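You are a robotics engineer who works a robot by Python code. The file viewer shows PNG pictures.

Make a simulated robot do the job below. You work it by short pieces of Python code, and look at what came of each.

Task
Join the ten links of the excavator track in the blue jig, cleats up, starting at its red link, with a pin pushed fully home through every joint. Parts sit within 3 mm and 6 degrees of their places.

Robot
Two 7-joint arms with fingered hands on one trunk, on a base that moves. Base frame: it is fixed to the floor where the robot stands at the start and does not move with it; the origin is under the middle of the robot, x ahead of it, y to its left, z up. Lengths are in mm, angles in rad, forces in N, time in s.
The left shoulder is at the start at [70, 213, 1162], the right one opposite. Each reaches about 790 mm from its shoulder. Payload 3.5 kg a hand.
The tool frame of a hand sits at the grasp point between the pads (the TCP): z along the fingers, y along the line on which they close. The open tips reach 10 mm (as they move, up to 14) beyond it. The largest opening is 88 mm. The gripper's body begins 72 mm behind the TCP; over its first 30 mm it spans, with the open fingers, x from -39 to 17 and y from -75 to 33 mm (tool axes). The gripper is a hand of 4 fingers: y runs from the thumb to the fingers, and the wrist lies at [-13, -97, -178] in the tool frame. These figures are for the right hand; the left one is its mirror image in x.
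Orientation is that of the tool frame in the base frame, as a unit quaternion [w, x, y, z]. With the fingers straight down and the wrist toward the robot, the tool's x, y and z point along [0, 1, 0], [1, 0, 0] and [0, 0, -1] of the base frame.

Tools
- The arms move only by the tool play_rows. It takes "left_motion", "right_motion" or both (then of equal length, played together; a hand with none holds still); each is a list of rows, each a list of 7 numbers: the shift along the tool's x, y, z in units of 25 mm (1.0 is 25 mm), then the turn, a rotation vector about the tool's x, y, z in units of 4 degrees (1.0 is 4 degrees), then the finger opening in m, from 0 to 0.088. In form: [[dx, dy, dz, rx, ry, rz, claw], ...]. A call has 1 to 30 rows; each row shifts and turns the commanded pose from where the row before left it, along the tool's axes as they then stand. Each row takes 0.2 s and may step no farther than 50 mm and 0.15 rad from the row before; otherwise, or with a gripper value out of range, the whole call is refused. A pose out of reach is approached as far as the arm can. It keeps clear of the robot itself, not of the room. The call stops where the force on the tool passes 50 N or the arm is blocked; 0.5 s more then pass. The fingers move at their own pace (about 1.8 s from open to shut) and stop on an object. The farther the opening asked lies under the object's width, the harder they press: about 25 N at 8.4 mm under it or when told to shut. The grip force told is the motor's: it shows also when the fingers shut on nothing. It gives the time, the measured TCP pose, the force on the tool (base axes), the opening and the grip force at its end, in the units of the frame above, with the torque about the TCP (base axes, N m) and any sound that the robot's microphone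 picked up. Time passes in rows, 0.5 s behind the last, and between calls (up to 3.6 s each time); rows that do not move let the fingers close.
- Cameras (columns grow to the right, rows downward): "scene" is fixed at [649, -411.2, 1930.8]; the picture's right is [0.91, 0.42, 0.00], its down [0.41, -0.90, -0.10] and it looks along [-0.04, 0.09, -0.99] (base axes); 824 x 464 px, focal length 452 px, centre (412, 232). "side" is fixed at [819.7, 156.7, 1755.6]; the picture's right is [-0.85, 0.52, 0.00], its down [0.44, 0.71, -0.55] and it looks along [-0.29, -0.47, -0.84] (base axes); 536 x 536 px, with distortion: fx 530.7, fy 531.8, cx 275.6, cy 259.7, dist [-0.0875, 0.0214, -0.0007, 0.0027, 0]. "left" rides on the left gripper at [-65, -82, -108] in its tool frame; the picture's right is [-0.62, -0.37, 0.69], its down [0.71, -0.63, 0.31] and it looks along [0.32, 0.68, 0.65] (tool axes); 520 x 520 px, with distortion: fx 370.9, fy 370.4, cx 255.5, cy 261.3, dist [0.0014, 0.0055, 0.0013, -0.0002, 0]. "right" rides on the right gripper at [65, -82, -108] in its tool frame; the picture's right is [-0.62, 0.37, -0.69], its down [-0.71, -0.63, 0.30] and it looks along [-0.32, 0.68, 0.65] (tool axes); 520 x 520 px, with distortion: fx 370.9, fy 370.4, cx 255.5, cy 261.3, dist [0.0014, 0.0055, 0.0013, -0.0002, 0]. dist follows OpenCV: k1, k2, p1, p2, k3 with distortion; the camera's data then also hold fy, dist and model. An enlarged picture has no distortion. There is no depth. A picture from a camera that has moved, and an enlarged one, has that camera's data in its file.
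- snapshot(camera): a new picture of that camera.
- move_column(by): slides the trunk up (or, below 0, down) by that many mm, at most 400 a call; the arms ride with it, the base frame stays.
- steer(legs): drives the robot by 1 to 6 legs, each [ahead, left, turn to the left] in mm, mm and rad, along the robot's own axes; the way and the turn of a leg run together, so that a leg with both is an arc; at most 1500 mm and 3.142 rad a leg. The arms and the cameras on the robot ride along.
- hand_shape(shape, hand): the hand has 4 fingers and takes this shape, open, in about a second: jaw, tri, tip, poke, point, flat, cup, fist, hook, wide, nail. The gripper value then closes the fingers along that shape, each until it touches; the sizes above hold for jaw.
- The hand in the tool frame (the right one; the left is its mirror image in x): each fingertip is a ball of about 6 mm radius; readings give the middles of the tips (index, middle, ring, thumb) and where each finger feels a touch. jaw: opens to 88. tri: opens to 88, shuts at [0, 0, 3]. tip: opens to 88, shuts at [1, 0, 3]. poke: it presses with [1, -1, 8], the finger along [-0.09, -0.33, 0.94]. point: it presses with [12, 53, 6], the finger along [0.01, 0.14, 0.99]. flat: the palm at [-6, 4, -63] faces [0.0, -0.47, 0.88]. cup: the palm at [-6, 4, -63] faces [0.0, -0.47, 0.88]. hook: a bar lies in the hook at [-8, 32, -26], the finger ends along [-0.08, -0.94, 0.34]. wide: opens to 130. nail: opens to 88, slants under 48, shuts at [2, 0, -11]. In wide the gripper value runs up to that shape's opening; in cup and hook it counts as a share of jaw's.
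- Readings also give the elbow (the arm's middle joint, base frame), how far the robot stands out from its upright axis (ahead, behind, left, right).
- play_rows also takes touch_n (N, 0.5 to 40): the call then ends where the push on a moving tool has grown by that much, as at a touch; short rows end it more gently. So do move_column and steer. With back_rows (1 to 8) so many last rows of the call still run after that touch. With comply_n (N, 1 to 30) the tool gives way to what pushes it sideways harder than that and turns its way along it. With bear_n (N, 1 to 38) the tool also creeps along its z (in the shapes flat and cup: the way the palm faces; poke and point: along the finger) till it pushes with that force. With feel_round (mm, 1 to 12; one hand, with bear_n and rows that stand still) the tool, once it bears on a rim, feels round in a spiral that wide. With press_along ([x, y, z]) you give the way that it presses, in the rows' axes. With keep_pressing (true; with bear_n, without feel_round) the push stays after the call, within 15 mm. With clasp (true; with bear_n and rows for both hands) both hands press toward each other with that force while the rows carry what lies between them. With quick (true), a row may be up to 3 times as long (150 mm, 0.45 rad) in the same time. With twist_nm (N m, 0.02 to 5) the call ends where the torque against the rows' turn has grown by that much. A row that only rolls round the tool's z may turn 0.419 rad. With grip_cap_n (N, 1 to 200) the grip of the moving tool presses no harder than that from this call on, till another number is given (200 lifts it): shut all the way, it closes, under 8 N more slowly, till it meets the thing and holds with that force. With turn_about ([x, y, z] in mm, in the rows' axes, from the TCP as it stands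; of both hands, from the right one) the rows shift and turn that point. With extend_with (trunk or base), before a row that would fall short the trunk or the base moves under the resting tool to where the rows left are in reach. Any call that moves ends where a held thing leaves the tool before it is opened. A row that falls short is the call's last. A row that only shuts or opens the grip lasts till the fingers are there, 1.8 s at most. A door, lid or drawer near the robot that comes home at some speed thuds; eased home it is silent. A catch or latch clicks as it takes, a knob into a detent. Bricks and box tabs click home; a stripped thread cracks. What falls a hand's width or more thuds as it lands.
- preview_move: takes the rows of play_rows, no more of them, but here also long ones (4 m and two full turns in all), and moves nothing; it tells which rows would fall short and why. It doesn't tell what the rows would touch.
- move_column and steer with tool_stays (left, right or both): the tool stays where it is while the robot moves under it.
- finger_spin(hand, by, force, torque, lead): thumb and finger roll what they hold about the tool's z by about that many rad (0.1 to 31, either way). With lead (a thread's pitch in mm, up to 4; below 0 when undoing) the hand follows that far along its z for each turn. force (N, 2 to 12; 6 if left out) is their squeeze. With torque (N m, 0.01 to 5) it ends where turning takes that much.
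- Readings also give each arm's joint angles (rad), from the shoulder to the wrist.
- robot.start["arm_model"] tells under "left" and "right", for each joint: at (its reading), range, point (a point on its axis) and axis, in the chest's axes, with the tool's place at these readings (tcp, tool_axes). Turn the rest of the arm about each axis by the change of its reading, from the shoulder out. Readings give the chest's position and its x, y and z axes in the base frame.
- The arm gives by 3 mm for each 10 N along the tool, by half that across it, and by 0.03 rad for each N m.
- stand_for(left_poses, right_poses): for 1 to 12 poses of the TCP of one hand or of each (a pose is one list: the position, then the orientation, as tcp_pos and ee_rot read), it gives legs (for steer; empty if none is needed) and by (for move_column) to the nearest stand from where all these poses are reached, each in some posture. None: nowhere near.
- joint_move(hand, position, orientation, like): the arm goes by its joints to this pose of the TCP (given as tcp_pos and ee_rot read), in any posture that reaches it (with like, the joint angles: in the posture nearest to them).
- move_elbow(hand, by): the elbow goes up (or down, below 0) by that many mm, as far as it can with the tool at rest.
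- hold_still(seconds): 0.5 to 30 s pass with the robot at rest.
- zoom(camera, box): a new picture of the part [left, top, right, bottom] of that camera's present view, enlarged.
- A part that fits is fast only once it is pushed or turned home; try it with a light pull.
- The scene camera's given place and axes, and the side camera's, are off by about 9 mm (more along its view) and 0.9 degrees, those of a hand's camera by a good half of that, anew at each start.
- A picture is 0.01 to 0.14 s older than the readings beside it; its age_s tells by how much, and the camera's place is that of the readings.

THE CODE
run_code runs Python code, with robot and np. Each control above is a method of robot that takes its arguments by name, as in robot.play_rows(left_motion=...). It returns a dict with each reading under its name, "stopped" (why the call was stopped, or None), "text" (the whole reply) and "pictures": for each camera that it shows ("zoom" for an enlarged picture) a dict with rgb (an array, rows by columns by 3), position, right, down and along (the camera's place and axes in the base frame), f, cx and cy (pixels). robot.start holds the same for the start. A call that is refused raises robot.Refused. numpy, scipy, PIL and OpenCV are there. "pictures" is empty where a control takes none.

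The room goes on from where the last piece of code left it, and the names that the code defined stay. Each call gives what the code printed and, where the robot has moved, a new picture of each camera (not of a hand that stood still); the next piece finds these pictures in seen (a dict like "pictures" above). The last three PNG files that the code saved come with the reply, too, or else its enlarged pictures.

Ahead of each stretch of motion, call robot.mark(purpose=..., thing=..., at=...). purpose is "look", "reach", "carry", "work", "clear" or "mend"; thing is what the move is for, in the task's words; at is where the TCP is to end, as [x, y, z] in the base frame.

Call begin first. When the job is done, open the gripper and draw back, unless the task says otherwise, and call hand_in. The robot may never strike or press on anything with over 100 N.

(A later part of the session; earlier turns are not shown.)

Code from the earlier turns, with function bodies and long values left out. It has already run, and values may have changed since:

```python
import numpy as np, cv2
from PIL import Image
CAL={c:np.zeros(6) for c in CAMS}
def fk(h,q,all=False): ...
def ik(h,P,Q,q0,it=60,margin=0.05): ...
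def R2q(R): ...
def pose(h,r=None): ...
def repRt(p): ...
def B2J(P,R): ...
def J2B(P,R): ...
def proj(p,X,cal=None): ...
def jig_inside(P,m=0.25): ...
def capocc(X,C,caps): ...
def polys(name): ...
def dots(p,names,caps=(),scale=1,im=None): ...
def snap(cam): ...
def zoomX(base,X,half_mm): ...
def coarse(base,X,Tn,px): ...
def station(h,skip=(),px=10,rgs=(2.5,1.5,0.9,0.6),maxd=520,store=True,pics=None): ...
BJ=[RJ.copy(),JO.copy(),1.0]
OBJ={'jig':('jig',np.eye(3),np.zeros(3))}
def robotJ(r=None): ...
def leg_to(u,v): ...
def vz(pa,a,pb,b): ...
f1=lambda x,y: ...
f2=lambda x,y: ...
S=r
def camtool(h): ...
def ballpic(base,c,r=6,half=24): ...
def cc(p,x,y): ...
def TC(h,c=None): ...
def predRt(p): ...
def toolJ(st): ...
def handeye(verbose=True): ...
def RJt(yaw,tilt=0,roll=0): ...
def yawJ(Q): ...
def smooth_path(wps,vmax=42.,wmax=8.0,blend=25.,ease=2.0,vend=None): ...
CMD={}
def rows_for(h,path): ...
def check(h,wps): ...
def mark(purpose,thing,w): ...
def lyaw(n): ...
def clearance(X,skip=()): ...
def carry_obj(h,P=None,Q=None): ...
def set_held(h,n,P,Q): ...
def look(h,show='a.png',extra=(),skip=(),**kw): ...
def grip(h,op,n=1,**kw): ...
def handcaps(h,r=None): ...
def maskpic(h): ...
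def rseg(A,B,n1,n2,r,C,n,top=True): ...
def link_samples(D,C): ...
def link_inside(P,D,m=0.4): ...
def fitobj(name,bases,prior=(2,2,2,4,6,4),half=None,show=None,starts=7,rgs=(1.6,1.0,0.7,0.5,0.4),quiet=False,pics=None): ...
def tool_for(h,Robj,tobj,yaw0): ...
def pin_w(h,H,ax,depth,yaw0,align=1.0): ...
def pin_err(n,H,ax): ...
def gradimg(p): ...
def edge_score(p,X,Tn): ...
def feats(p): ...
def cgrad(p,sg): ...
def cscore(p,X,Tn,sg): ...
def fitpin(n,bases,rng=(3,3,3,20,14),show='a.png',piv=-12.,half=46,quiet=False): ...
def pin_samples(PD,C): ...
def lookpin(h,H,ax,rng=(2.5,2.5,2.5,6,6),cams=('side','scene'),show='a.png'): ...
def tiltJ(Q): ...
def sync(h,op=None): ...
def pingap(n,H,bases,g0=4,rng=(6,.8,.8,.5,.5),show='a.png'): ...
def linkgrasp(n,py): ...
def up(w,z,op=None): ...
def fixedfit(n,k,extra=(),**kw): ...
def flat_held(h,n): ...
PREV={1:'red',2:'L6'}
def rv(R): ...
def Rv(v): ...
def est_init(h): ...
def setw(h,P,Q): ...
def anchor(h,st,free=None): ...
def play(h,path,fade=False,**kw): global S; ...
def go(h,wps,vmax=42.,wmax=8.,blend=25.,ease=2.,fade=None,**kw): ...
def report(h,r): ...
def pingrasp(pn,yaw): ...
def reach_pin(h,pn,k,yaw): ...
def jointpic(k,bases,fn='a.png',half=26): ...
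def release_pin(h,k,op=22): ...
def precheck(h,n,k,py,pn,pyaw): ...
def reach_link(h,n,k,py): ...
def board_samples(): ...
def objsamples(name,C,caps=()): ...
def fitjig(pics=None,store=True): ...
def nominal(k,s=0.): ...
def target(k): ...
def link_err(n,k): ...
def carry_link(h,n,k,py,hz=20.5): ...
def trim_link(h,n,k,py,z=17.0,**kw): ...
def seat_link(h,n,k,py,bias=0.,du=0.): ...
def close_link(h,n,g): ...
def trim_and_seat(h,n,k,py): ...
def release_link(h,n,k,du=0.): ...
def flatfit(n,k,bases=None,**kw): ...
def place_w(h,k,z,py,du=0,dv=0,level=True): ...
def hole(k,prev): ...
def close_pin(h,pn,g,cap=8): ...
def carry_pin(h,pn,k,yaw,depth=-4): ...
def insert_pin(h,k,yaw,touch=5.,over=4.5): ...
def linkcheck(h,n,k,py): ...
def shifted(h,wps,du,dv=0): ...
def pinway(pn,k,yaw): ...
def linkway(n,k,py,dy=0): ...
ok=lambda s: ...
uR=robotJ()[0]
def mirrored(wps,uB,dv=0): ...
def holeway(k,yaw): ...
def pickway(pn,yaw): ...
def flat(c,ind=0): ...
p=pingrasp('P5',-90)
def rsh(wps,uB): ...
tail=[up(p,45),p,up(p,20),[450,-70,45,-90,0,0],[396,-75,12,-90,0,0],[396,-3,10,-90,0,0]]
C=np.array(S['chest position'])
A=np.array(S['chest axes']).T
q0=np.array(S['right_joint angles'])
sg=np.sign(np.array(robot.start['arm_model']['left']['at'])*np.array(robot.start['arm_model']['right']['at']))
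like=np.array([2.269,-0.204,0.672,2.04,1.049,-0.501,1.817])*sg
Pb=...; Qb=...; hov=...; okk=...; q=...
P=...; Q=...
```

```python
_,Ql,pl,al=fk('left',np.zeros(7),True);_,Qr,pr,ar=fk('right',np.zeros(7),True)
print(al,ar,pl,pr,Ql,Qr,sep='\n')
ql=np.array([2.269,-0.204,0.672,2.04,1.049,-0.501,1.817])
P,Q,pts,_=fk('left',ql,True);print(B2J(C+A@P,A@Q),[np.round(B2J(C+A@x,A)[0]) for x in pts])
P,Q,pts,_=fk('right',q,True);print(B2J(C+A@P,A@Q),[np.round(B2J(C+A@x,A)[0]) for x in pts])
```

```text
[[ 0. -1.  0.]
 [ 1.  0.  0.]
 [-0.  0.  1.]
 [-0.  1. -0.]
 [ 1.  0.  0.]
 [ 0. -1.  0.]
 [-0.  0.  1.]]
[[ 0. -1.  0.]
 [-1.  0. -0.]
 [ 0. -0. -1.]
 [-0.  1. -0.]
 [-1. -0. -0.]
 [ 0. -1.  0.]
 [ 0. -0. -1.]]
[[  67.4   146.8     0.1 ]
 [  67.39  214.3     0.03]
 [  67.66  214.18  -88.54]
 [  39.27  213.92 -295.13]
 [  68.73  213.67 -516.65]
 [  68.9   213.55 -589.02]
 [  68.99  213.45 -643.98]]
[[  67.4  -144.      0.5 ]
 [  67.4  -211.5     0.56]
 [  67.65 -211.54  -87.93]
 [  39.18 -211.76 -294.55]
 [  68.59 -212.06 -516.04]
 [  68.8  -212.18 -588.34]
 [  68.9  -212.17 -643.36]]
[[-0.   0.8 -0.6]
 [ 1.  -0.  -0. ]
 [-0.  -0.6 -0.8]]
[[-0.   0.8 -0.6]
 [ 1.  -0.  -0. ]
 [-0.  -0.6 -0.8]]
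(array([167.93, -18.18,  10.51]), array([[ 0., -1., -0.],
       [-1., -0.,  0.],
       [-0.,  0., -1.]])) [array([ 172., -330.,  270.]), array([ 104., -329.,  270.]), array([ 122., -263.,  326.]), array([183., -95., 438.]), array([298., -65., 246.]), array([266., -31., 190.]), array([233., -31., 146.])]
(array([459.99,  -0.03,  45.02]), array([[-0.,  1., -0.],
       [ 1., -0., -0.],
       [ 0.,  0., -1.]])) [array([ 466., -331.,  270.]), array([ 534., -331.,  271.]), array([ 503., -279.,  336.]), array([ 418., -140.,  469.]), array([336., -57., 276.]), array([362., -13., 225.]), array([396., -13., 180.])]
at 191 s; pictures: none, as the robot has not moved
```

```python
hov=np.array([460,0,58,-90,0,88.]);Pb,Qb=J2B(hov[:3],RJt(hov[3],0))
q,okk=ik('right',A.T@(Pb-C),A.T@Qb,ql);print(q,okk)
zs=[]
for t in np.linspace(0,1,9):
    P,Q,pts,_=fk('right',q0+(q-q0)*t,True);Pj,Qj=B2J(C+A@P,A@Q);zs.append(Pj[2]);print(np.round(Pj),np.round(Qj[:,2],2),'elbow',np.round(B2J(C+A@pts[3],A)[0]))
assert okk and min(zs)>50
mark('reach','pin 6',p)
S=robot.hand_shape(shape='tip',hand='right')
S=robot.joint_move(hand='right',position=[float(x) for x in Pb],orientation=[float(x) for x in R2q(Qb)],like=[float(x) for x in q])
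print(S['text'])
sync('right',88);est_init('right');print(CMD['right']['w'])
st=station('right')
```

```text
[ 2.39 -0.21  0.7   1.97  1.08 -0.63  1.69] True
[723. -91. 308.] [-0.  0. -1.] elbow [ 500. -275.  562.]
[712. -57. 260.] [-0.1  -0.19 -0.98] elbow [ 498. -247.  555.]
[692. -29. 212.] [-0.17 -0.32 -0.93] elbow [ 494. -221.  546.]
[666.  -7. 166.] [-0.19 -0.38 -0.9 ] elbow [ 489. -197.  534.]
[634.   8. 124.] [-0.18 -0.39 -0.9 ] elbow [ 483. -175.  521.]
[595.  16.  90.] [-0.15 -0.36 -0.92] elbow [ 475. -157.  506.]
[551.  17.  66.] [-0.09 -0.28 -0.96] elbow [ 468. -141.  492.]
[505.  12.  55.] [-0.04 -0.16 -0.99] elbow [ 461. -129.  478.]
[460.  -0.  58.] [-0.  0. -1.] elbow [ 455. -118.  465.]
time_s: 196.5
left_tcp_pos: [497.3, -277.8, 988.5]
left_ee_rot: [0.002, 0.804, 0.595, -0.003]
left_ft_force: [0.2, -0.5, 0.2]
left_wrist_torque: [0.03, 0.0, -0.02]
left_gripper_width: 60.2
left_finger_force: 0.2
left_shape: tip
left_fingertips: [[-0.2, 35.0, 2.1], [7.9, -3.5, -39.3], [20.2, -6.0, -46.5], [-0.9, -35.2, 2.4]]
left_joint angles: [2.649, 0.344, 0.648, 2.519, 0.756, 0.297, 0.281]
left_elbow: [375.6, -85.0, 1399.5]
right_tcp_pos: [412.2, -549.5, 950.0]
right_ee_rot: [-0.001, 0.989, -0.146, -0.002]
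right_ft_force: [0.8, 0.7, -0.3]
right_wrist_torque: [0.03, -0.01, 0.01]
right_gripper_width: 85.9
right_finger_force: 0.0
right_shape: tip
right_fingertips: [[-0.2, 47.8, 2.1], [-8.2, -2.7, -39.7], [-21.2, -7.0, -47.0], [-0.1, -49.6, 0.5]]
right_joint angles: [2.398, -0.204, 0.696, 1.983, 1.07, -0.635, 1.695]
right_elbow: [300.3, -512.7, 1356.3]
trunk travel left (down, up): [-724.0, 116.0]
robot x, y, heading: [73.7, -298.3, -0.295]
stands out: [483.0, 265.0, 370.0, 275.0]
chest position: [75.4, -299.4, 1160.6]
chest axes: [[0.9563, -0.2923, -0.0027], [0.2923, 0.9563, -0.0007], [0.0028, -0.0001, 1.0]]
[460.36   0.57  58.73 -90.06  -0.22  88.  ]
right station n 276 med 0.116 tcp seen - predicted [-2.2  -0.9   0.21] rot deg [-0.11  0.12  0.01]
at 196 s; pictures: scene, right, side, 1859_zoom.png, 1860_zoom.png, 1861_zoom.png
```

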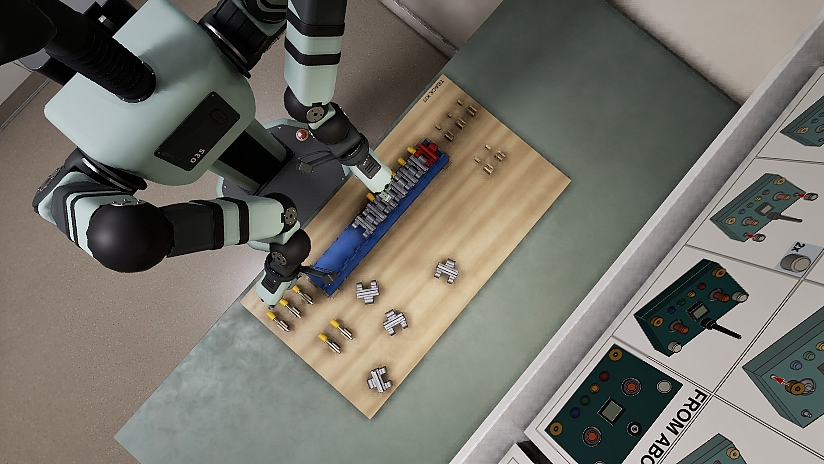

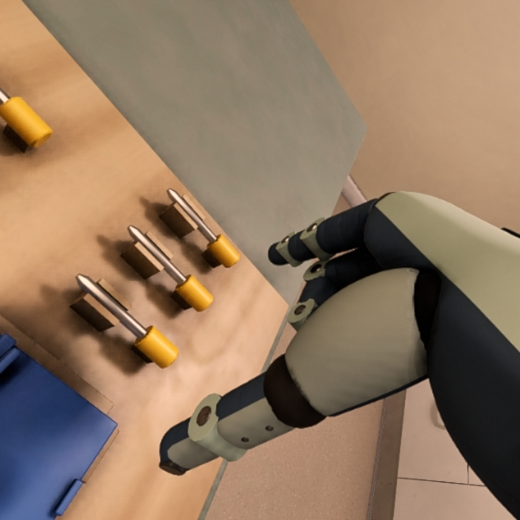

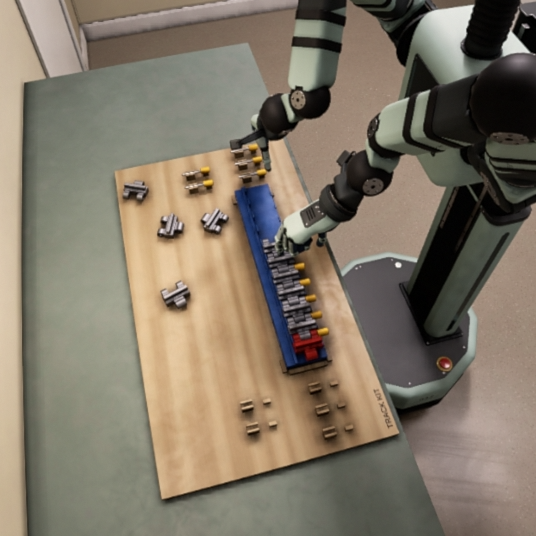

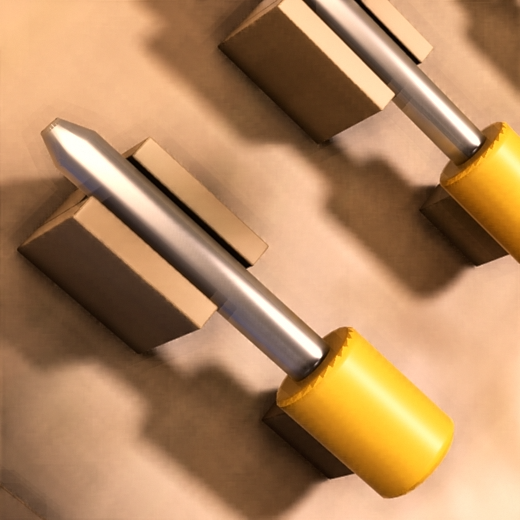

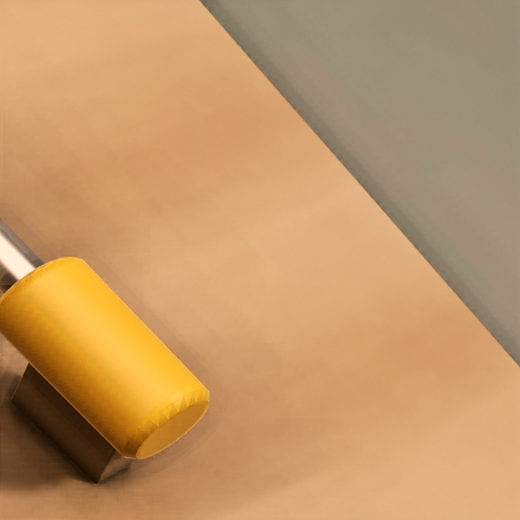

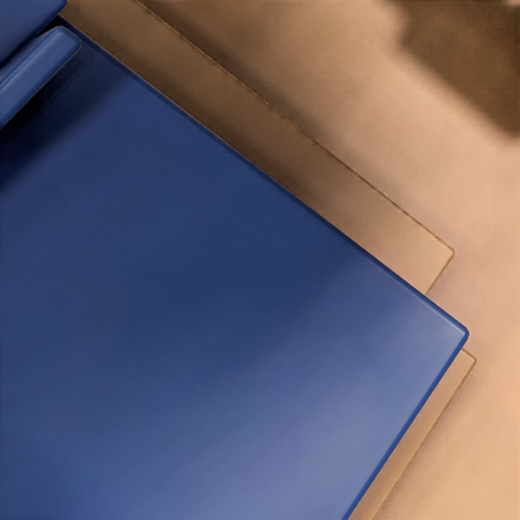

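```python
BJ_old=[np.array(x).copy() for x in BJ];CAL_old={k:v.copy() for k,v in CAL.items()}
handeye(2)
sync('right',88);est_init('right')
P,Q=toolJ(st);print('tool seen',P,'rep',B2J(*pose('right'))[0])
tips=np.array(S['right_fingertips']);ims=[];PP=[]
bs=[st['pics'][0],snap('side'),snap('scene')]
for i in(0,3):
    row=[]
    for b in bs:
        pp,im=ballpic(b,P+Q@tips[i]/BJ[2],r=6,half=20);row.append(im[:460,:460]);PP.append(pp)
    ims.append(np.hstack([cv2.resize(x,(460,460)) for x in row]))
Image.fromarray(np.vstack(ims)).save('a.png')
```

```text
left cam in tool [ -71.88  -81.13 -105.83] rot [-0.16 -0.33 -0.16]
right cam in tool [  66.04  -84.98 -110.31] rot [-0.24 -0.07  0.2 ]
sd [0.37 0.26 0.35 0.42 0.2  0.39 1.49 1.16 1.16 0.58 0.54 0.54 0.21 0.19 0.45 0.08 0.08 0.59 0.41]
BJ [ 543.3  -112.37  891.79] [-106.78   -0.01   -0.01] scale 0.9914 epochs [-0.75  0.02  0.65 -0.34 -0.09  0.19]
[[-0.04  1.7  -0.6  -0.03  0.09  0.13]
 [-0.62 -0.38  0.19 -0.04  0.07  0.01]]
tool seen [459.7    0.28  58.85] rep [460.32   0.66  58.66]
at 196 s; pictures: a.png
```

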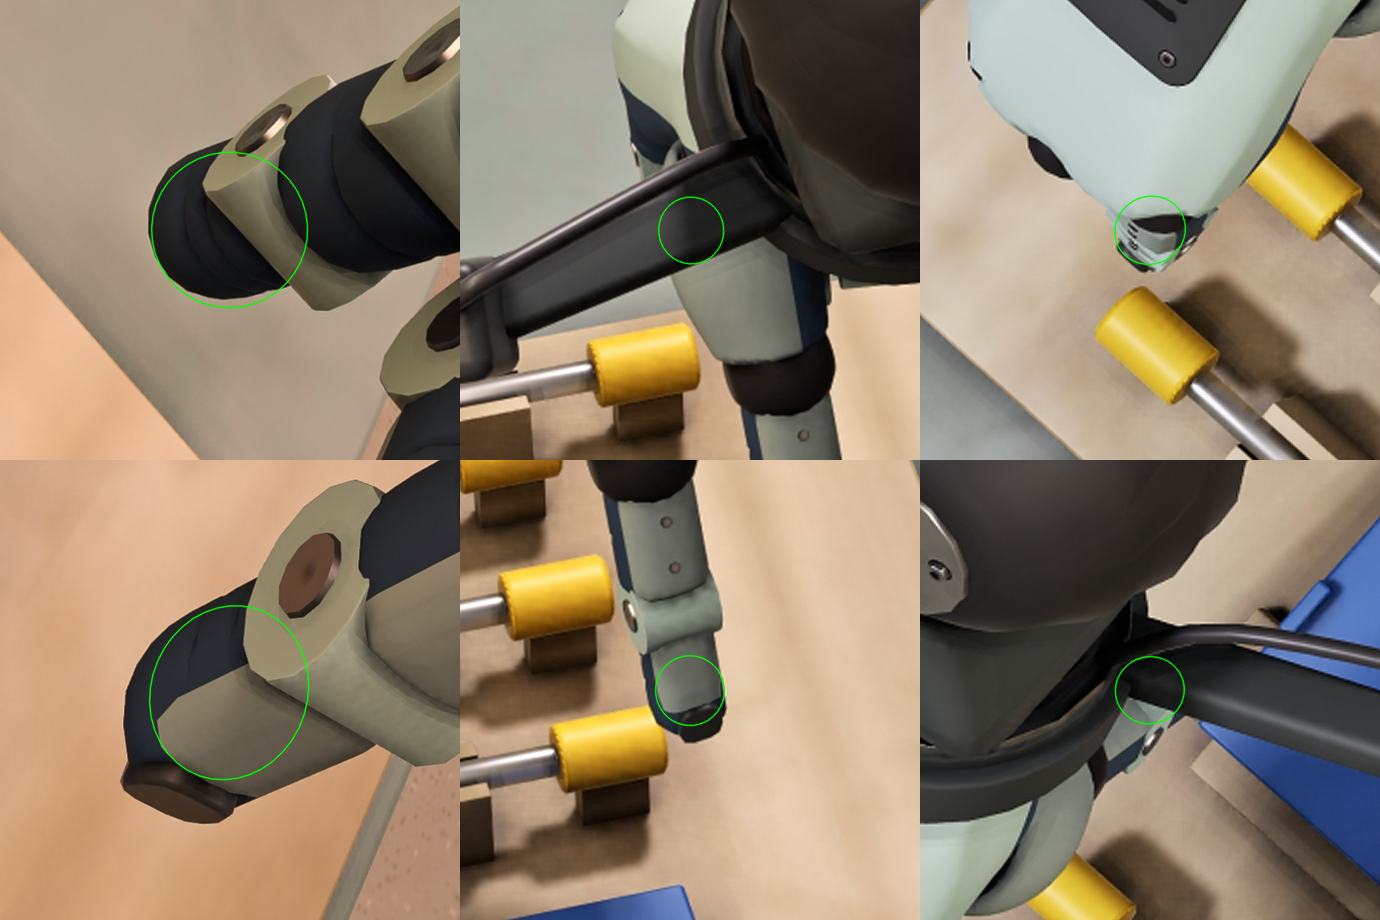

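```python
def rsh(wps,uB):
    out=[]
    for w in wps:
        w=np.array(w,float).copy();w[0]+=uR-uB;out.append(w)
    return check('right',[up(CMD['right']['w'],58)]+out)
for uB in(160,145,130):
    print('uB',uB,'holes 6-10',''.join(ok(rsh(holeway(k,-90),uB)) for k in range(6,11)),'picks',''.join(ok(rsh(pickway(pn,-90),uB)) for pn in('P6','P7','P8','P9')))
    print('  links',[(n,py,dy,''.join(ok(rsh(linkway(n,k,py,dy),uB)) for k in(7,8,9,10))) for n,py,dy in(('L5',0,0),('L8',0,0),('L7',0,0),('L9',-180,0))])
g=pingrasp('P5',-90);g[1]-=1.5
s=check('right',[g,up(g,20),[450,-70,45,-90,0,0]]);print(s)
assert ok(s)=='.'
anchor('right',st)
w=CMD['right']['w'].copy();mark('reach','pin 6',g)
rows=[]
for t in(0.04,0.12,0.24,0.38,0.54,0.70,0.84,0.94,1.0):
    x=w+(g-w)*min(1,t*1.6);x[2]=w[2]+(g[2]-w[2])*t;x[5]=26;rows.append(x)
r=play('right',rows,fade=True)
st=look('right',show=None);P,Q=toolJ(st);print('pin in tool',Q.T@(OBJ['P5'][2]-P))
```

```text
uB 160 holes 6-10 XX... picks ....
  links [('L5', 0, 0, '....'), ('L8', 0, 0, '....'), ('L7', 0, 0, 'XXXX'), ('L9', -180, 0, '....')]
uB 145 holes 6-10 X.... picks ....
  links [('L5', 0, 0, '....'), ('L8', 0, 0, '....'), ('L7', 0, 0, '....'), ('L9', -180, 0, '....')]
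uB 130 holes 6-10 X.... picks ....
  links [('L5', 0, 0, '....'), ('L8', 0, 0, '....'), ('L7', 0, 0, '....'), ('L9', -180, 0, '....')]
every row is in reach
   seen - aimed [-0.62 -0.38  0.19] [-0.04  0.15  0.01] | seen - est.cmd [-0.62 -0.38  0.19] free
t 198.7 right | J [458.45   0.22  -4.38] yaw -90.0 | err [ 0.51  0.42 -0.68] | F [-1.02 -0.1   0.5 ] | open 24.4 grip 0.0 | tips [-0.6, 18.7, 3.5] [0.1, -19.5, 1.9]
right station n 250 med 0.124 tcp seen - predicted [-0.47 -1.06  0.9 ] rot deg [0.21 0.26 0.15]
   seen - aimed [ 0.04 -0.63  0.23] [0.14 0.02 0.13] | seen - est.cmd [ 0.04 -0.63  0.23] free
pin in tool [14.13 -0.    1.96]
at 199 s; pictures: scene, right, side, 1950_zoom.png, 1951_zoom.png, 1952_zoom.png
```

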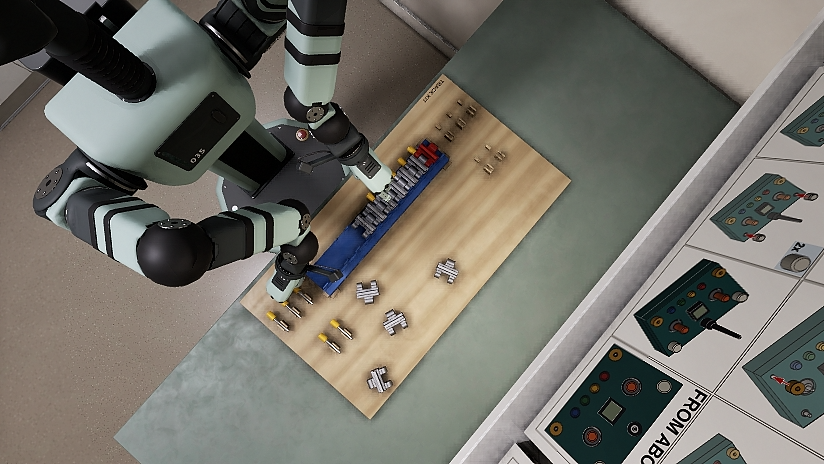

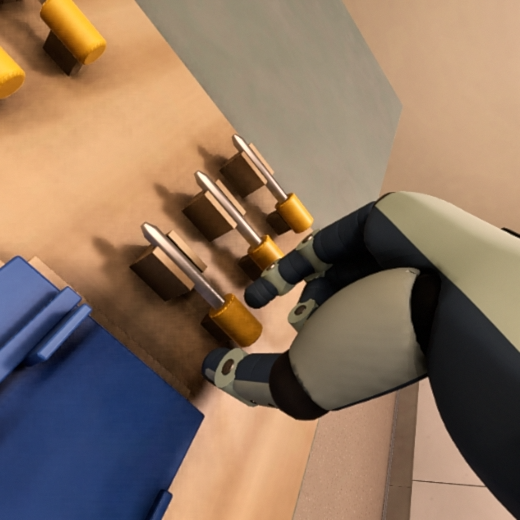

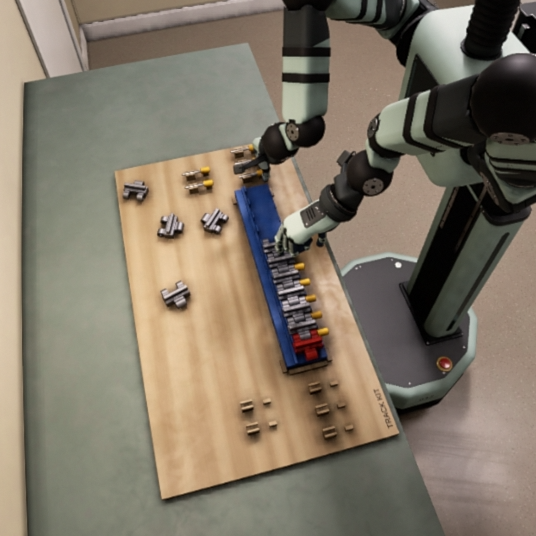

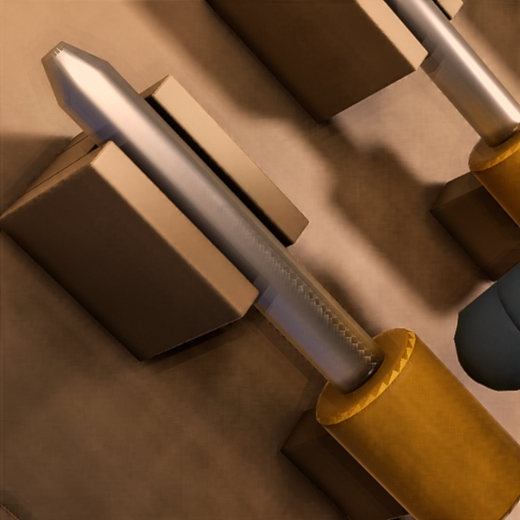

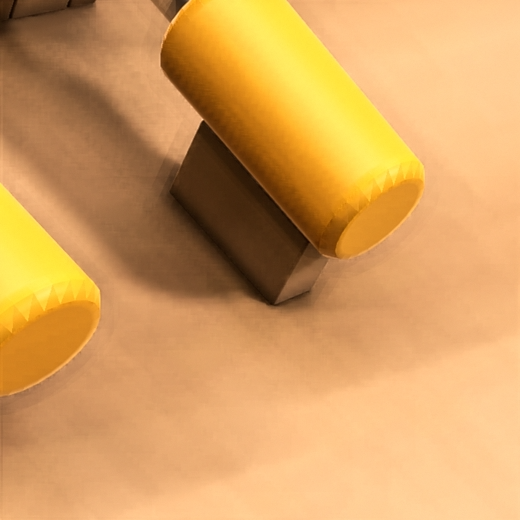

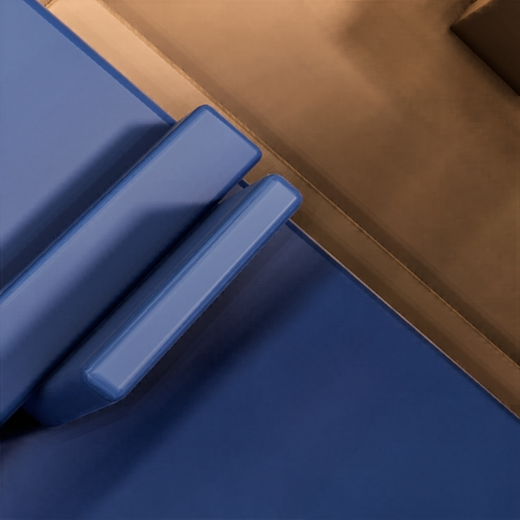

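```python
print(rsh(holeway(6,-90),140)[:200])
lp=np.array([-50,70,110,0,0,59.]);sync('left',59)
lw=CMD['left']['w'].copy()
s=check('left',[[100,40,100,0,0,59],lp]);print(s);assert ok(s)=='.'
close_pin('right','P5',g)
w=CMD['right']['w'].copy()
mark('carry','pin 6',[224,-55,10])
pr=smooth_path([w,up(w,24),[w[0]-6,-66,40,-90,0,0]],16,8,16,2)
N=len(pr);tt=(1-np.cos(np.pi*np.arange(1,N+1)/N))/2
pl=[lw+(lp-lw)*t+np.array([0,18*np.sin(np.pi*t),0,0,0,0]) for t in tt]
print(N,np.max(np.linalg.norm(np.diff(np.array([lw]+pl)[:,:3],axis=0),axis=1)))
r=play('right',pr,left_motion=rows_for('left',pl))
sync('left',59);est_init('left');print(CMD['left']['w'])
carry_obj('right');st=station('right',skip=['P5']);anchor('right',st)
for uB in(160,150,140,130):
    print('uB',uB,'holes 6-10',''.join(ok(rsh(holeway(k,-90),uB)) for k in range(6,11)),'picks',''.join(ok(rsh(pickway(pn,-90),uB)) for pn in('P6','P7','P8','P9')),[(n,''.join(ok(rsh(linkway(n,k,py,dy),uB)) for k in(7,10))) for n,py,dy in(('L5',0,0),('L8',0,0),('L7',0,0),('L9',-180,0))])
```

```text
right hand would fall short: row 3, 4 (row 3: the arm would meet the robot's body; short by 17.0 mm and 0.0 rad; the last pose is in reach with the trunk moved by -50.0 mm; with extend_with the robot 
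every row is in reach
t 200.8 right | J [458.67   0.18  -4.28] yaw -90.0 | err [ 0.69  1.02 -0.8 ] | F [0.89 0.16 0.2 ] | open 10.6 grip 8.1 | tips [1.9, 9.3, 2.6] [0.9, -11.0, 2.0]
   >> right_touch: [[2.0, 5.8, 1.2], -, -, [0.9, -5.9, 0.7]]
   in tool [14.13 -0.3   1.96]
8 45.602351478832496
Traceback (most recent call last):
  File "code116", line 12, in <module>
    r=play('right',pr,left_motion=rows_for('left',pl))
Refused: a row must be a list of 7 entries
at 201 s; pictures: scene, right, side
```

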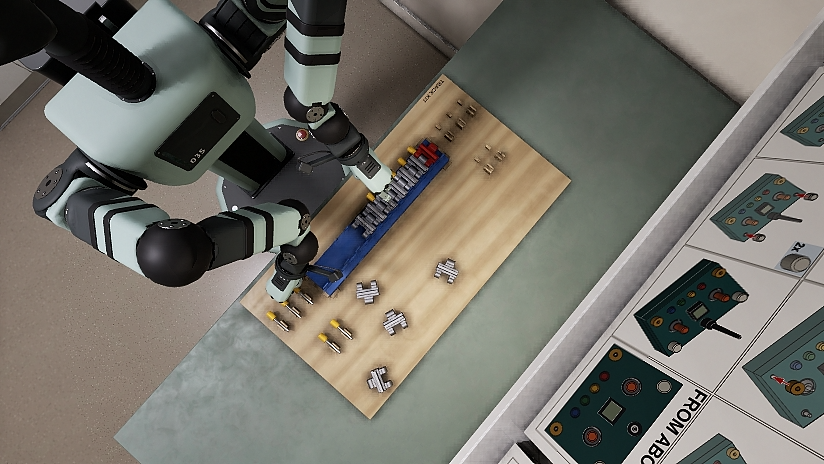

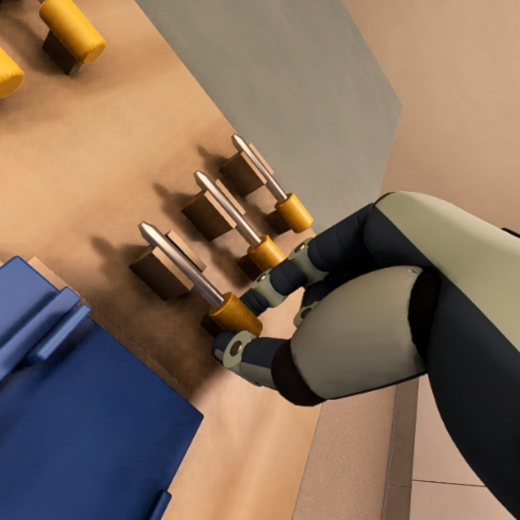

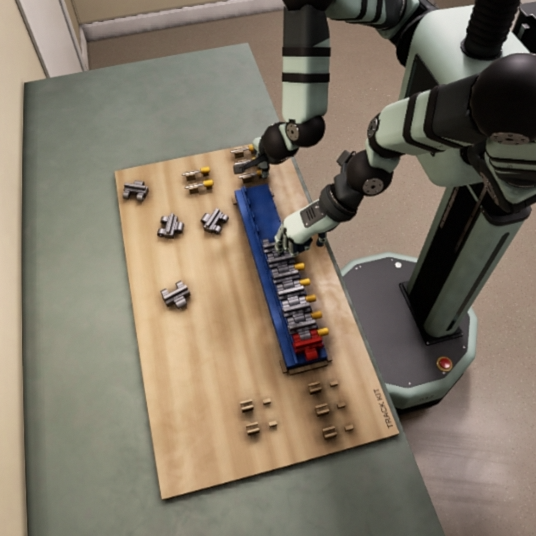

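```python
x=rows_for('left',pl);print(type(x),len(x),type(x[0]),len(x[0]))
lrows=x[0] if isinstance(x,tuple) else x
print(np.round(lrows,3))
assert len(lrows)==N and all(len(r_)==7 for r_ in lrows)
r=play('right',pr,left_motion=lrows)
sync('left',59);est_init('left');print(CMD['left']['w'])
carry_obj('right');st=station('right',skip=['P5']);anchor('right',st)
for uB in(160,150,140,130):
    print('uB',uB,'holes 6-10',''.join(ok(rsh(holeway(k,-90),uB)) for k in range(6,11)),'picks',''.join(ok(rsh(pickway(pn,-90),uB)) for pn in('P6','P7','P8','P9')),[(n,''.join(ok(rsh(linkway(n,k,py,dy),uB)) for k in(7,10))) for n,py,dy in(('L5',0,0),('L8',0,0),('L7',0,0),('L9',-180,0))])
```

```text
<class 'tuple'> 2 <class 'list'> 8
[[ 0.34  0.18 -0.02 -0.    0.   -0.    0.06]
 [ 0.96  0.51 -0.06 -0.    0.01 -0.01  0.06]
 [ 1.44  0.69 -0.09 -0.    0.02 -0.01  0.06]
 [ 1.69  0.62 -0.1  -0.    0.02 -0.01  0.06]
 [ 1.69  0.38 -0.1  -0.    0.02 -0.01  0.06]
 [ 1.44  0.15 -0.08 -0.    0.02 -0.01  0.06]
 [ 0.96  0.05 -0.06 -0.    0.01 -0.01  0.06]
 [ 0.34  0.01 -0.02 -0.    0.   -0.    0.06]]
t 203.6 right | J [452.06 -66.29  38.17] yaw -90.0 | err [ 0.09 -0.29 -1.83] | F [ 0.15 -0.16 -0.6 ] | open 10.5 grip 8.2 | tips [1.9, 9.3, 2.6] [0.9, -11.0, 2.0]
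   >> right_touch: [[1.2, 6.0, 2.9], -, -, [1.1, -6.8, 0.9]]
[-48.7   69.04 110.17  -0.21  -0.41  59.  ]
right station n 148 med 0.059 tcp seen - predicted [0.84 0.32 0.24] rot deg [-0.12 -0.27  0.04]
   seen - aimed [ 0.93  0.02 -1.58] [-0.19 -0.5   0.02] | seen - est.cmd [ 0.95 -0.29 -1.47] free
uB 160 holes 6-10 ..... picks .... [('L5', '..'), ('L8', '..'), ('L7', '..'), ('L9', '..')]
uB 150 holes 6-10 ..... picks .... [('L5', '..'), ('L8', '..'), ('L7', '..'), ('L9', '..')]
uB 140 holes 6-10 ..... picks .... [('L5', '..'), ('L8', '..'), ('L7', '..'), ('L9', '..')]
uB 130 holes 6-10 ..... picks .... [('L5', '..'), ('L8', '..'), ('L7', '..'), ('L9', '..')]
at 204 s; pictures: scene, right, left, side, 1960_zoom.png, 1961_zoom.png
```

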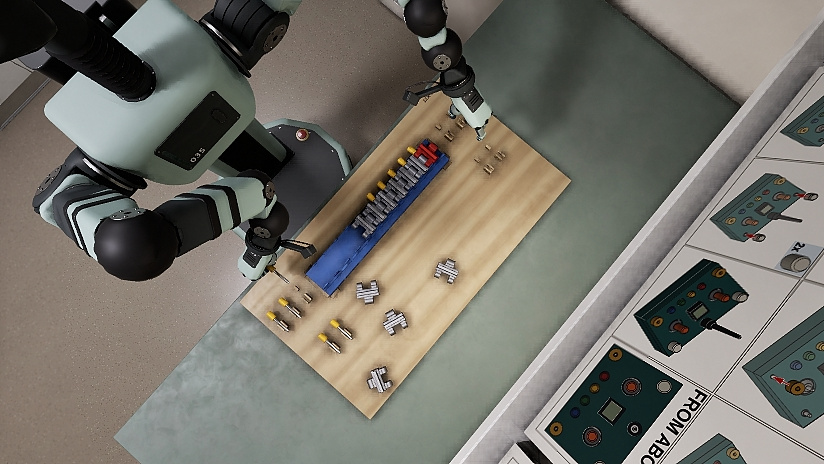

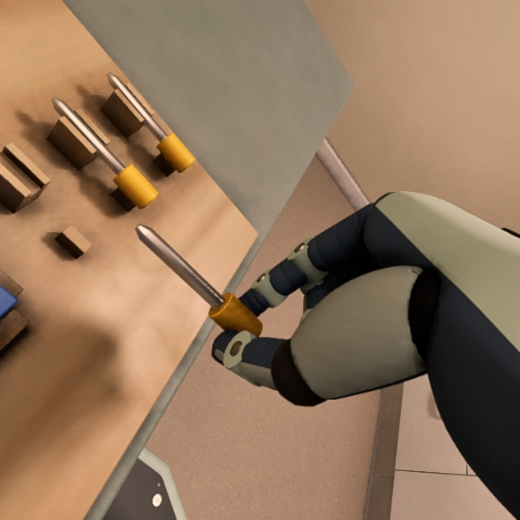

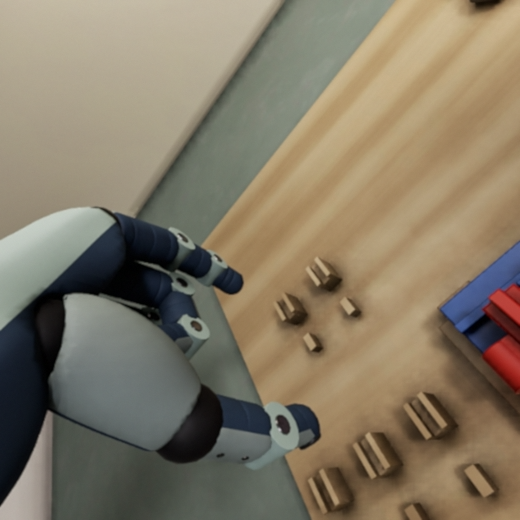

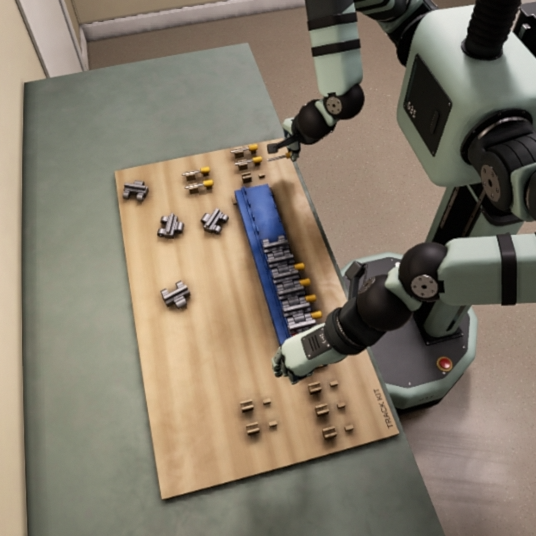

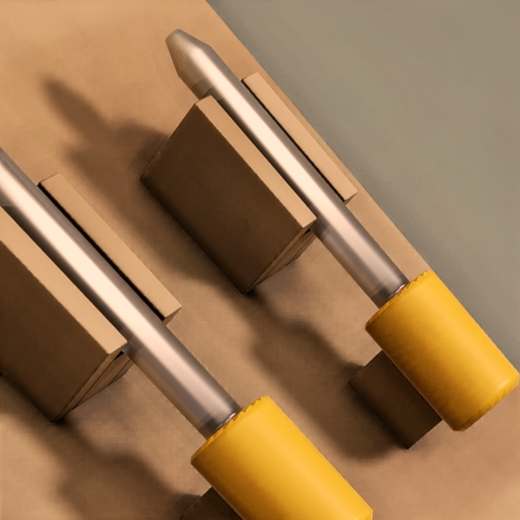

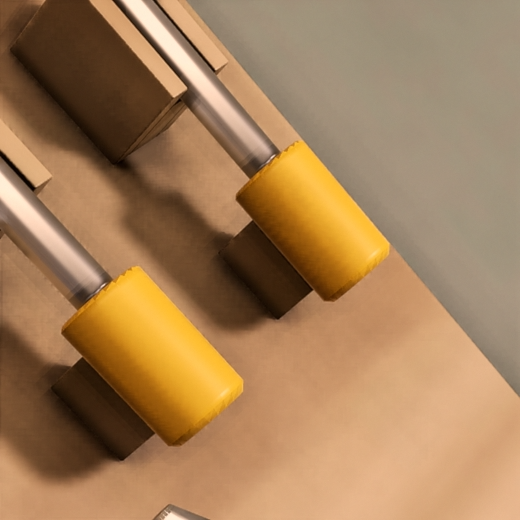

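```python
handeye(3)
leg=leg_to(145,-399);print(robotJ(),leg)
assert abs(leg[0])<6 and 160<leg[1]<185 and abs(leg[2])<0.01
mark('carry','pin 6',[280,-66,38])
S=robot.steer(legs=[leg]);print(S['stopped'],S['time_s'],robotJ(),S['right_touch'],S['right_finger_force'])
EPOCH=3
sync('right',0);est_init('right');sync('left',59);est_init('left');carry_obj('right')
st=station('right',skip=['P5'])
print(CMD['right']['w'])
```

```text
left cam in tool [ -71.89  -81.14 -105.84] rot [-0.16 -0.32 -0.16]
right cam in tool [  65.72  -84.95 -110.65] rot [-0.2  -0.11  0.2 ]
sd [0.37 0.26 0.35 0.42 0.2  0.39 1.25 1.09 0.92 0.55 0.42 0.48 0.21 0.19 0.44 0.08 0.08 0.59 0.41]
BJ [ 543.31 -112.36  891.78] [-106.78   -0.01   -0.01] scale 0.9915 epochs [-0.89 -0.06  0.41 -0.31 -0.09  0.18]
[[-0.65 -0.18 -0.09 -0.08  0.06 -0.03]
 [-0.5  -0.86  0.61  0.16  0.25  0.11]
 [ 0.81  0.51 -0.04 -0.16 -0.27  0.  ]]
(np.float64(316.1760135397059), np.float64(-399.13053419452126), np.float64(-0.12294979032678945)) [0.12868657810284156, 169.82278401185314, 0.0021458786558391507]
None 205.8 (np.float64(146.81284153781763), np.float64(-397.10673375064783), np.float64(0.048937548212457674)) [[1.6, 6.3, 2.0], None, None, [0.9, -7.0, 0.5]] 8.1
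right station n 444 med 0.119 tcp seen - predicted [-0.29 -0.74 -0.38] rot deg [ 0.07 -0.05 -0.15]
[280.16 -63.65  39.21 -89.77  -0.07   0.  ]
at 206 s; pictures: scene, right, left, side, 2036_zoom.png, 2037_zoom.png, 2038_zoom.png
```

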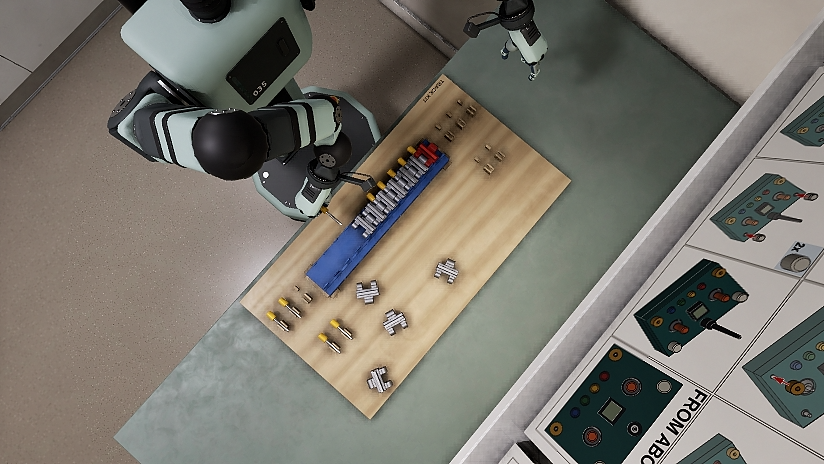

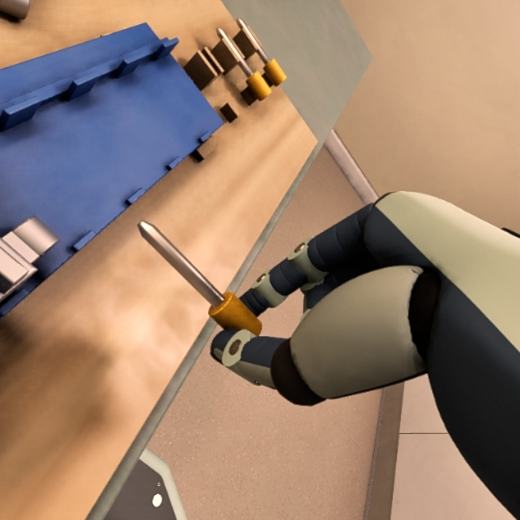

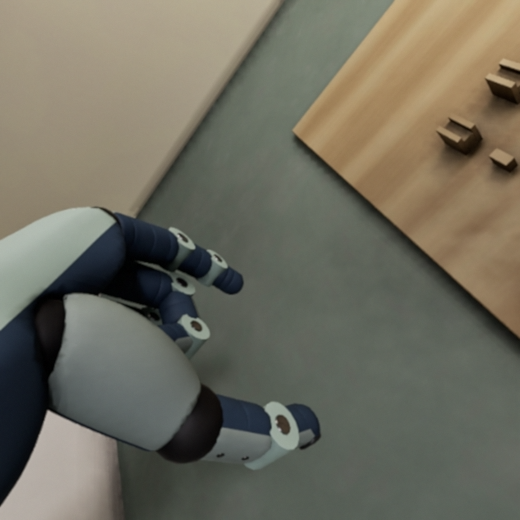

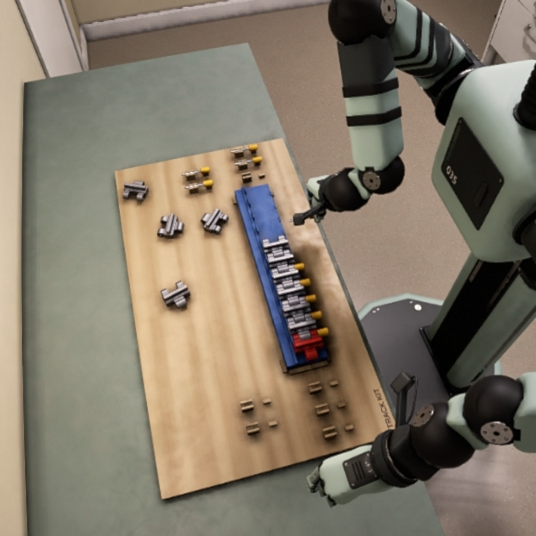

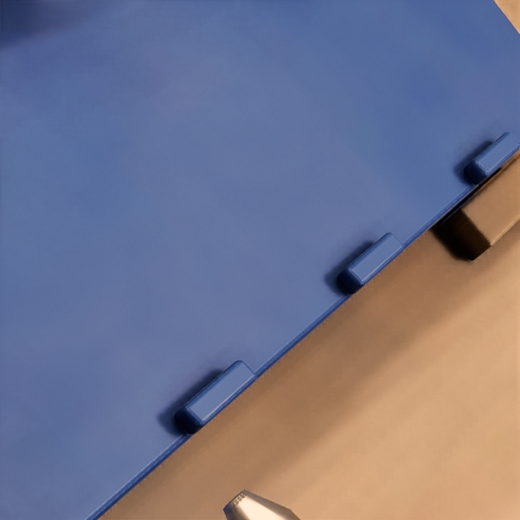

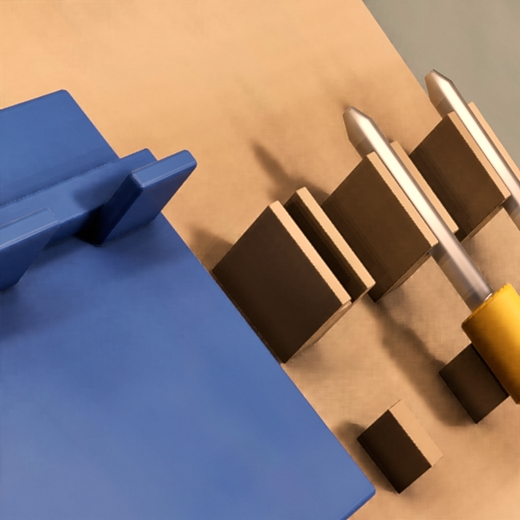

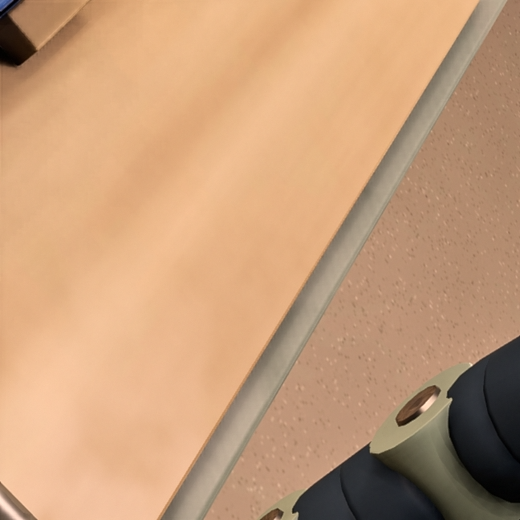

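```python
handeye(1);sync('right',0);est_init('right');anchor('right',st)
flatfit('L0',5);flatfit('L3',6)
P,Q=toolJ(st);carry_obj('right',P,Q)
fitpin('P5',[st['pics'][0],snap('side'),snap('scene')],rng=(2.5,2.5,2.5,10,8),show='b.png');set_held('right','P5',P,Q)
H,ax=hole(6,PREV[6]);a=pin_w('right',H,ax,-4,-90,0);print(H,ax,a)
wp=[[a[0]+4,a[1]-12,a[2]+3,-90,0,0],a];s=check('right',wp+[a+[0,50,0,0,0,0]]);print(s);assert ok(s)=='.'
mark('carry','pin 6',a)
r=go('right',wp,vmax=24,blend=12);st=lookpin('right',H,ax,rng=(2,2,2,6,6))
```

```text
left cam in tool [ -71.89  -81.14 -105.83] rot [-0.16 -0.32 -0.16]
right cam in tool [  65.64  -84.96 -110.53] rot [-0.21 -0.09  0.23]
sd [0.36 0.26 0.35 0.42 0.2  0.39 1.04 0.91 0.86 0.52 0.38 0.47 0.21 0.19 1.09 0.44 0.49 0.59 0.41]
BJ [ 543.45 -112.62  891.78] [-106.73   -0.01   -0.01] scale 0.9915 epochs [-0.47  0.31  1.19 -0.01  0.3   0.67  0.57  0.43  0.9 ]
[[ 0.75 -0.49  0.13  0.11  0.06 -0.02]
 [-0.75  0.45 -0.14  0.   -0.03 -0.03]
 [-0.09  0.23  0.42 -0.09 -0.04  0.01]
 [-0.19  1.95 -0.05 -0.17 -0.11 -0.  ]
 [-0.13  0.06  0.41 -0.02 -0.08  0.  ]
 [ 0.49 -0.01 -0.61 -0.15 -0.07  0.06]
 [-0.   -0.1   0.32  0.07  0.05  0.05]
 [ 0.04 -0.25  0.13 -0.01  0.02 -0.05]
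 [-0.04 -0.82  0.37 -0.02  0.01 -0.01]
 [ 0.36 -0.05 -0.03  0.02  0.03  0.04]
 [ 0.6   0.99  0.42  0.08 -0.06 -0.01]
 [-0.02  0.24 -0.19 -0.04  0.06 -0.05]
 [-0.19  0.7  -0.28  0.24 -0.11 -0.06]
 [-0.32  0.94  1.47  0.15  0.04  0.01]
 [-0.23 -0.17 -1.49  0.2   0.02 -0.1 ]
 [-0.36  1.04 -0.92  0.04 -0.02 -0.04]
 [-1.65 -0.98  0.26  0.09 -0.04 -0.07]
 [-1.51 -0.84  0.05  0.08  0.01  0.05]
 [-0.75 -1.19 -0.09  0.02 -0.13  0.  ]
 [-0.58  0.74 -0.09 -0.03  0.01 -0.06]
 [ 0.11  0.71  0.27  0.05 -0.12 -0.  ]
 [-0.24  0.51  0.1   0.08 -0.17 -0.01]
 [ 0.03 -0.52 -1.73  0.3  -0.09 -0.02]
 [ 0.56 -0.73 -1.29  0.27 -0.06 -0.04]
 [-0.41  0.09 -1.22  0.15 -0.07 -0.06]
 [ 0.83 -0.77 -0.    0.01 -0.05 -0.02]
 [ 1.01 -0.72 -0.26  0.03  0.14  0.01]
 [-0.21 -0.13 -0.2  -0.06  0.07 -0.  ]
 [ 0.46 -0.85 -0.29  0.17  0.12 -0.08]
 [ 0.53 -0.79 -0.42  0.06  0.08  0.01]
 [-0.57  0.05  1.08  0.1  -0.17 -0.05]
 [ 0.05 -0.02 -0.14 -0.22 -0.09 -0.19]
 [ 0.31 -0.16  0.92 -0.22 -0.04  0.18]
 [ 0.29  1.05  0.44  0.15  0.08 -0.13]
 [-0.06 -0.92 -0.37  0.25  0.04 -0.23]
 [ 1.33 -0.03 -0.91  0.4   0.2  -0.22]
 [ 1.65 -1.62  0.68  0.3   0.1  -0.07]
 [ 0.45  0.41  0.56  0.38  0.07 -0.16]
 [-0.47  0.62 -1.06  0.1  -0.01 -0.12]
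 [-0.52 -0.05  0.38  0.03  0.04  0.01]
 [-0.49  0.32 -0.09  0.06  0.01 -0.17]
 [-0.33 -0.56  0.14 -0.33  0.21  0.02]
 [ 0.86 -0.32  0.11 -0.28  0.12  0.01]
 [-0.29 -1.45 -0.59 -0.12 -0.04 -0.1 ]
 [-0.06  0.61 -0.34 -0.03 -0.05 -0.01]
 [-0.62 -0.04 -0.25  0.05  0.1   0.01]
 [ 1.24 -0.8  -1.07  0.06  0.2  -0.04]
 [ 1.37 -0.66 -1.22  0.13  0.16 -0.05]
 [-0.27  0.29 -0.05 -0.14 -0.04  0.09]
 [ 0.65  0.48  0.11 -0.17 -0.05 -0.02]
 [ 0.15 -0.32 -0.28 -0.16 -0.04  0.03]
 [-0.28  2.04 -0.3  -0.08  0.02  0.03]
 [-0.32  2.01 -0.34 -0.14  0.03  0.03]
 [-0.04  1.38  0.72 -0.01 -0.01 -0.05]
 [-0.93  0.25  0.15 -0.27  0.04  0.08]
 [ 0.89 -0.46  0.49  0.08  0.02 -0.16]
 [ 0.4  -0.67 -0.58  0.05 -0.06 -0.13]
 [-2.27  0.18 -2.49  0.84  0.17 -0.25]
 [-0.17  1.34 -0.28 -0.12  0.09 -0.02]
 [ 0.77 -1.23  0.32  0.09  0.09  0.12]
 [ 0.38 -0.09  0.73  0.07  0.04  0.12]
 [ 0.78  0.74  0.27 -0.03  0.01  0.02]
 [-0.99 -0.25  0.39  0.04  0.06  0.03]
 [ 0.33 -0.39 -0.44 -0.19 -0.11 -0.16]
 [-0.56  0.67  0.42 -0.37 -0.01  0.08]
 [-0.52 -0.66  0.58  0.13 -0.11 -0.19]
 [-0.38 -0.51  1.26  0.14 -0.01 -0.05]
 [-0.64 -0.53  0.97 -0.22 -0.15  0.12]
 [-0.08 -1.16 -0.05 -0.07 -0.13  0.07]
 [-1.33 -0.6  -0.38 -0.02  0.    0.09]
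 [ 1.52 -0.18  0.53 -0.    0.05  0.12]
 [ 0.08  0.7  -0.49 -0.12  0.01  0.1 ]
 [-0.34  0.25 -0.23 -0.09  0.06  0.04]
 [-0.03  1.68 -0.6  -0.03  0.09  0.13]
 [-0.65 -0.1   0.   -0.09  0.08 -0.  ]
 [-0.5  -0.77  0.71  0.16  0.27  0.14]
 [ 0.81  0.6   0.06 -0.17 -0.25  0.03]
 [-0.01 -0.18 -0.28  0.06 -0.04 -0.08]]
   seen - aimed [-0.01 -0.18 -0.28] [ 0.06 -0.27 -0.08] | seen - est.cmd [-0.01 -0.18 -0.28] free
L0 at [205.37  29.73   0.05] yaw,pitch,roll [-0.51 -0.01  0.05] n [151, 158] scores [0.56 0.56 0.56 0.56] sd [0.04 0.03 0.08 0.15 0.11 0.08]
   link 5 off its place by [-0.88  0.42  0.05] | knuckle - fork [-0.08 -0.49  0.3 ] | aim [-0.21  0.57]
L3 at [241.64  29.82   0.02] yaw,pitch,roll [-0.04  0.17  0.04] n [155, 158] scores [ 0.58  0.52 -0.69 -0.7 ] sd [0.04 0.03 0.09 0.14 0.15 0.07]
   link 6 off its place by [-0.88  0.55  0.02] | knuckle - fork [-0.    0.26  0.02] | aim [-0.22  0.16]
P5 at [278.83 -49.05  38.88] dir [-0.3  -1.45] x [1.09 0.67 2.2  0.34 1.31] scores [(62, 0.59), (61, 0.23), (60, 0.49)]
   in tool [15.23 -1.04  0.04]
[223.32   7.42   8.25] [0.01 1.   0.  ] [224.49 -55.09   9.38 -90.     0.     0.  ]
every row is in reach
t 207.3 right | J [222.9  -54.89   9.56] yaw -89.9 | err [-1.59  0.2   0.18] | F [ 0.   -1.04 -0.5 ] | open 10.3 grip 7.9 | tips [1.9, 9.3, 2.6] [0.9, -11.0, 2.0]
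   >> right_touch: [[1.7, 5.4, 2.0], -, -, [1.4, -7.2, 0.9]]
right station n 709 med 0.134 tcp seen - predicted [ 1.1   0.23 -0.01] rot deg [-0.16 -0.07  0.  ]
   seen - aimed [-0.49  0.43  0.17] [-0.09  0.29  0.05] | seen - est.cmd [-0.49  0.43  0.17] free
P5 at [223.48 -39.75   9.04] dir [-0.5  -2.36] x [-0.3  -0.58 -0.28  0.23  0.83] scores [(62, 0.55), (60, 0.24), (63, 0.45)]
   in tool [14.92 -0.5   0.49]
   tip - hole [-0.22 -3.91 -0.99] head gap 47.17 axis off (u,z) deg [-0.89 -2.36]
at 207 s; pictures: scene, right, side, b.png, a.png
```

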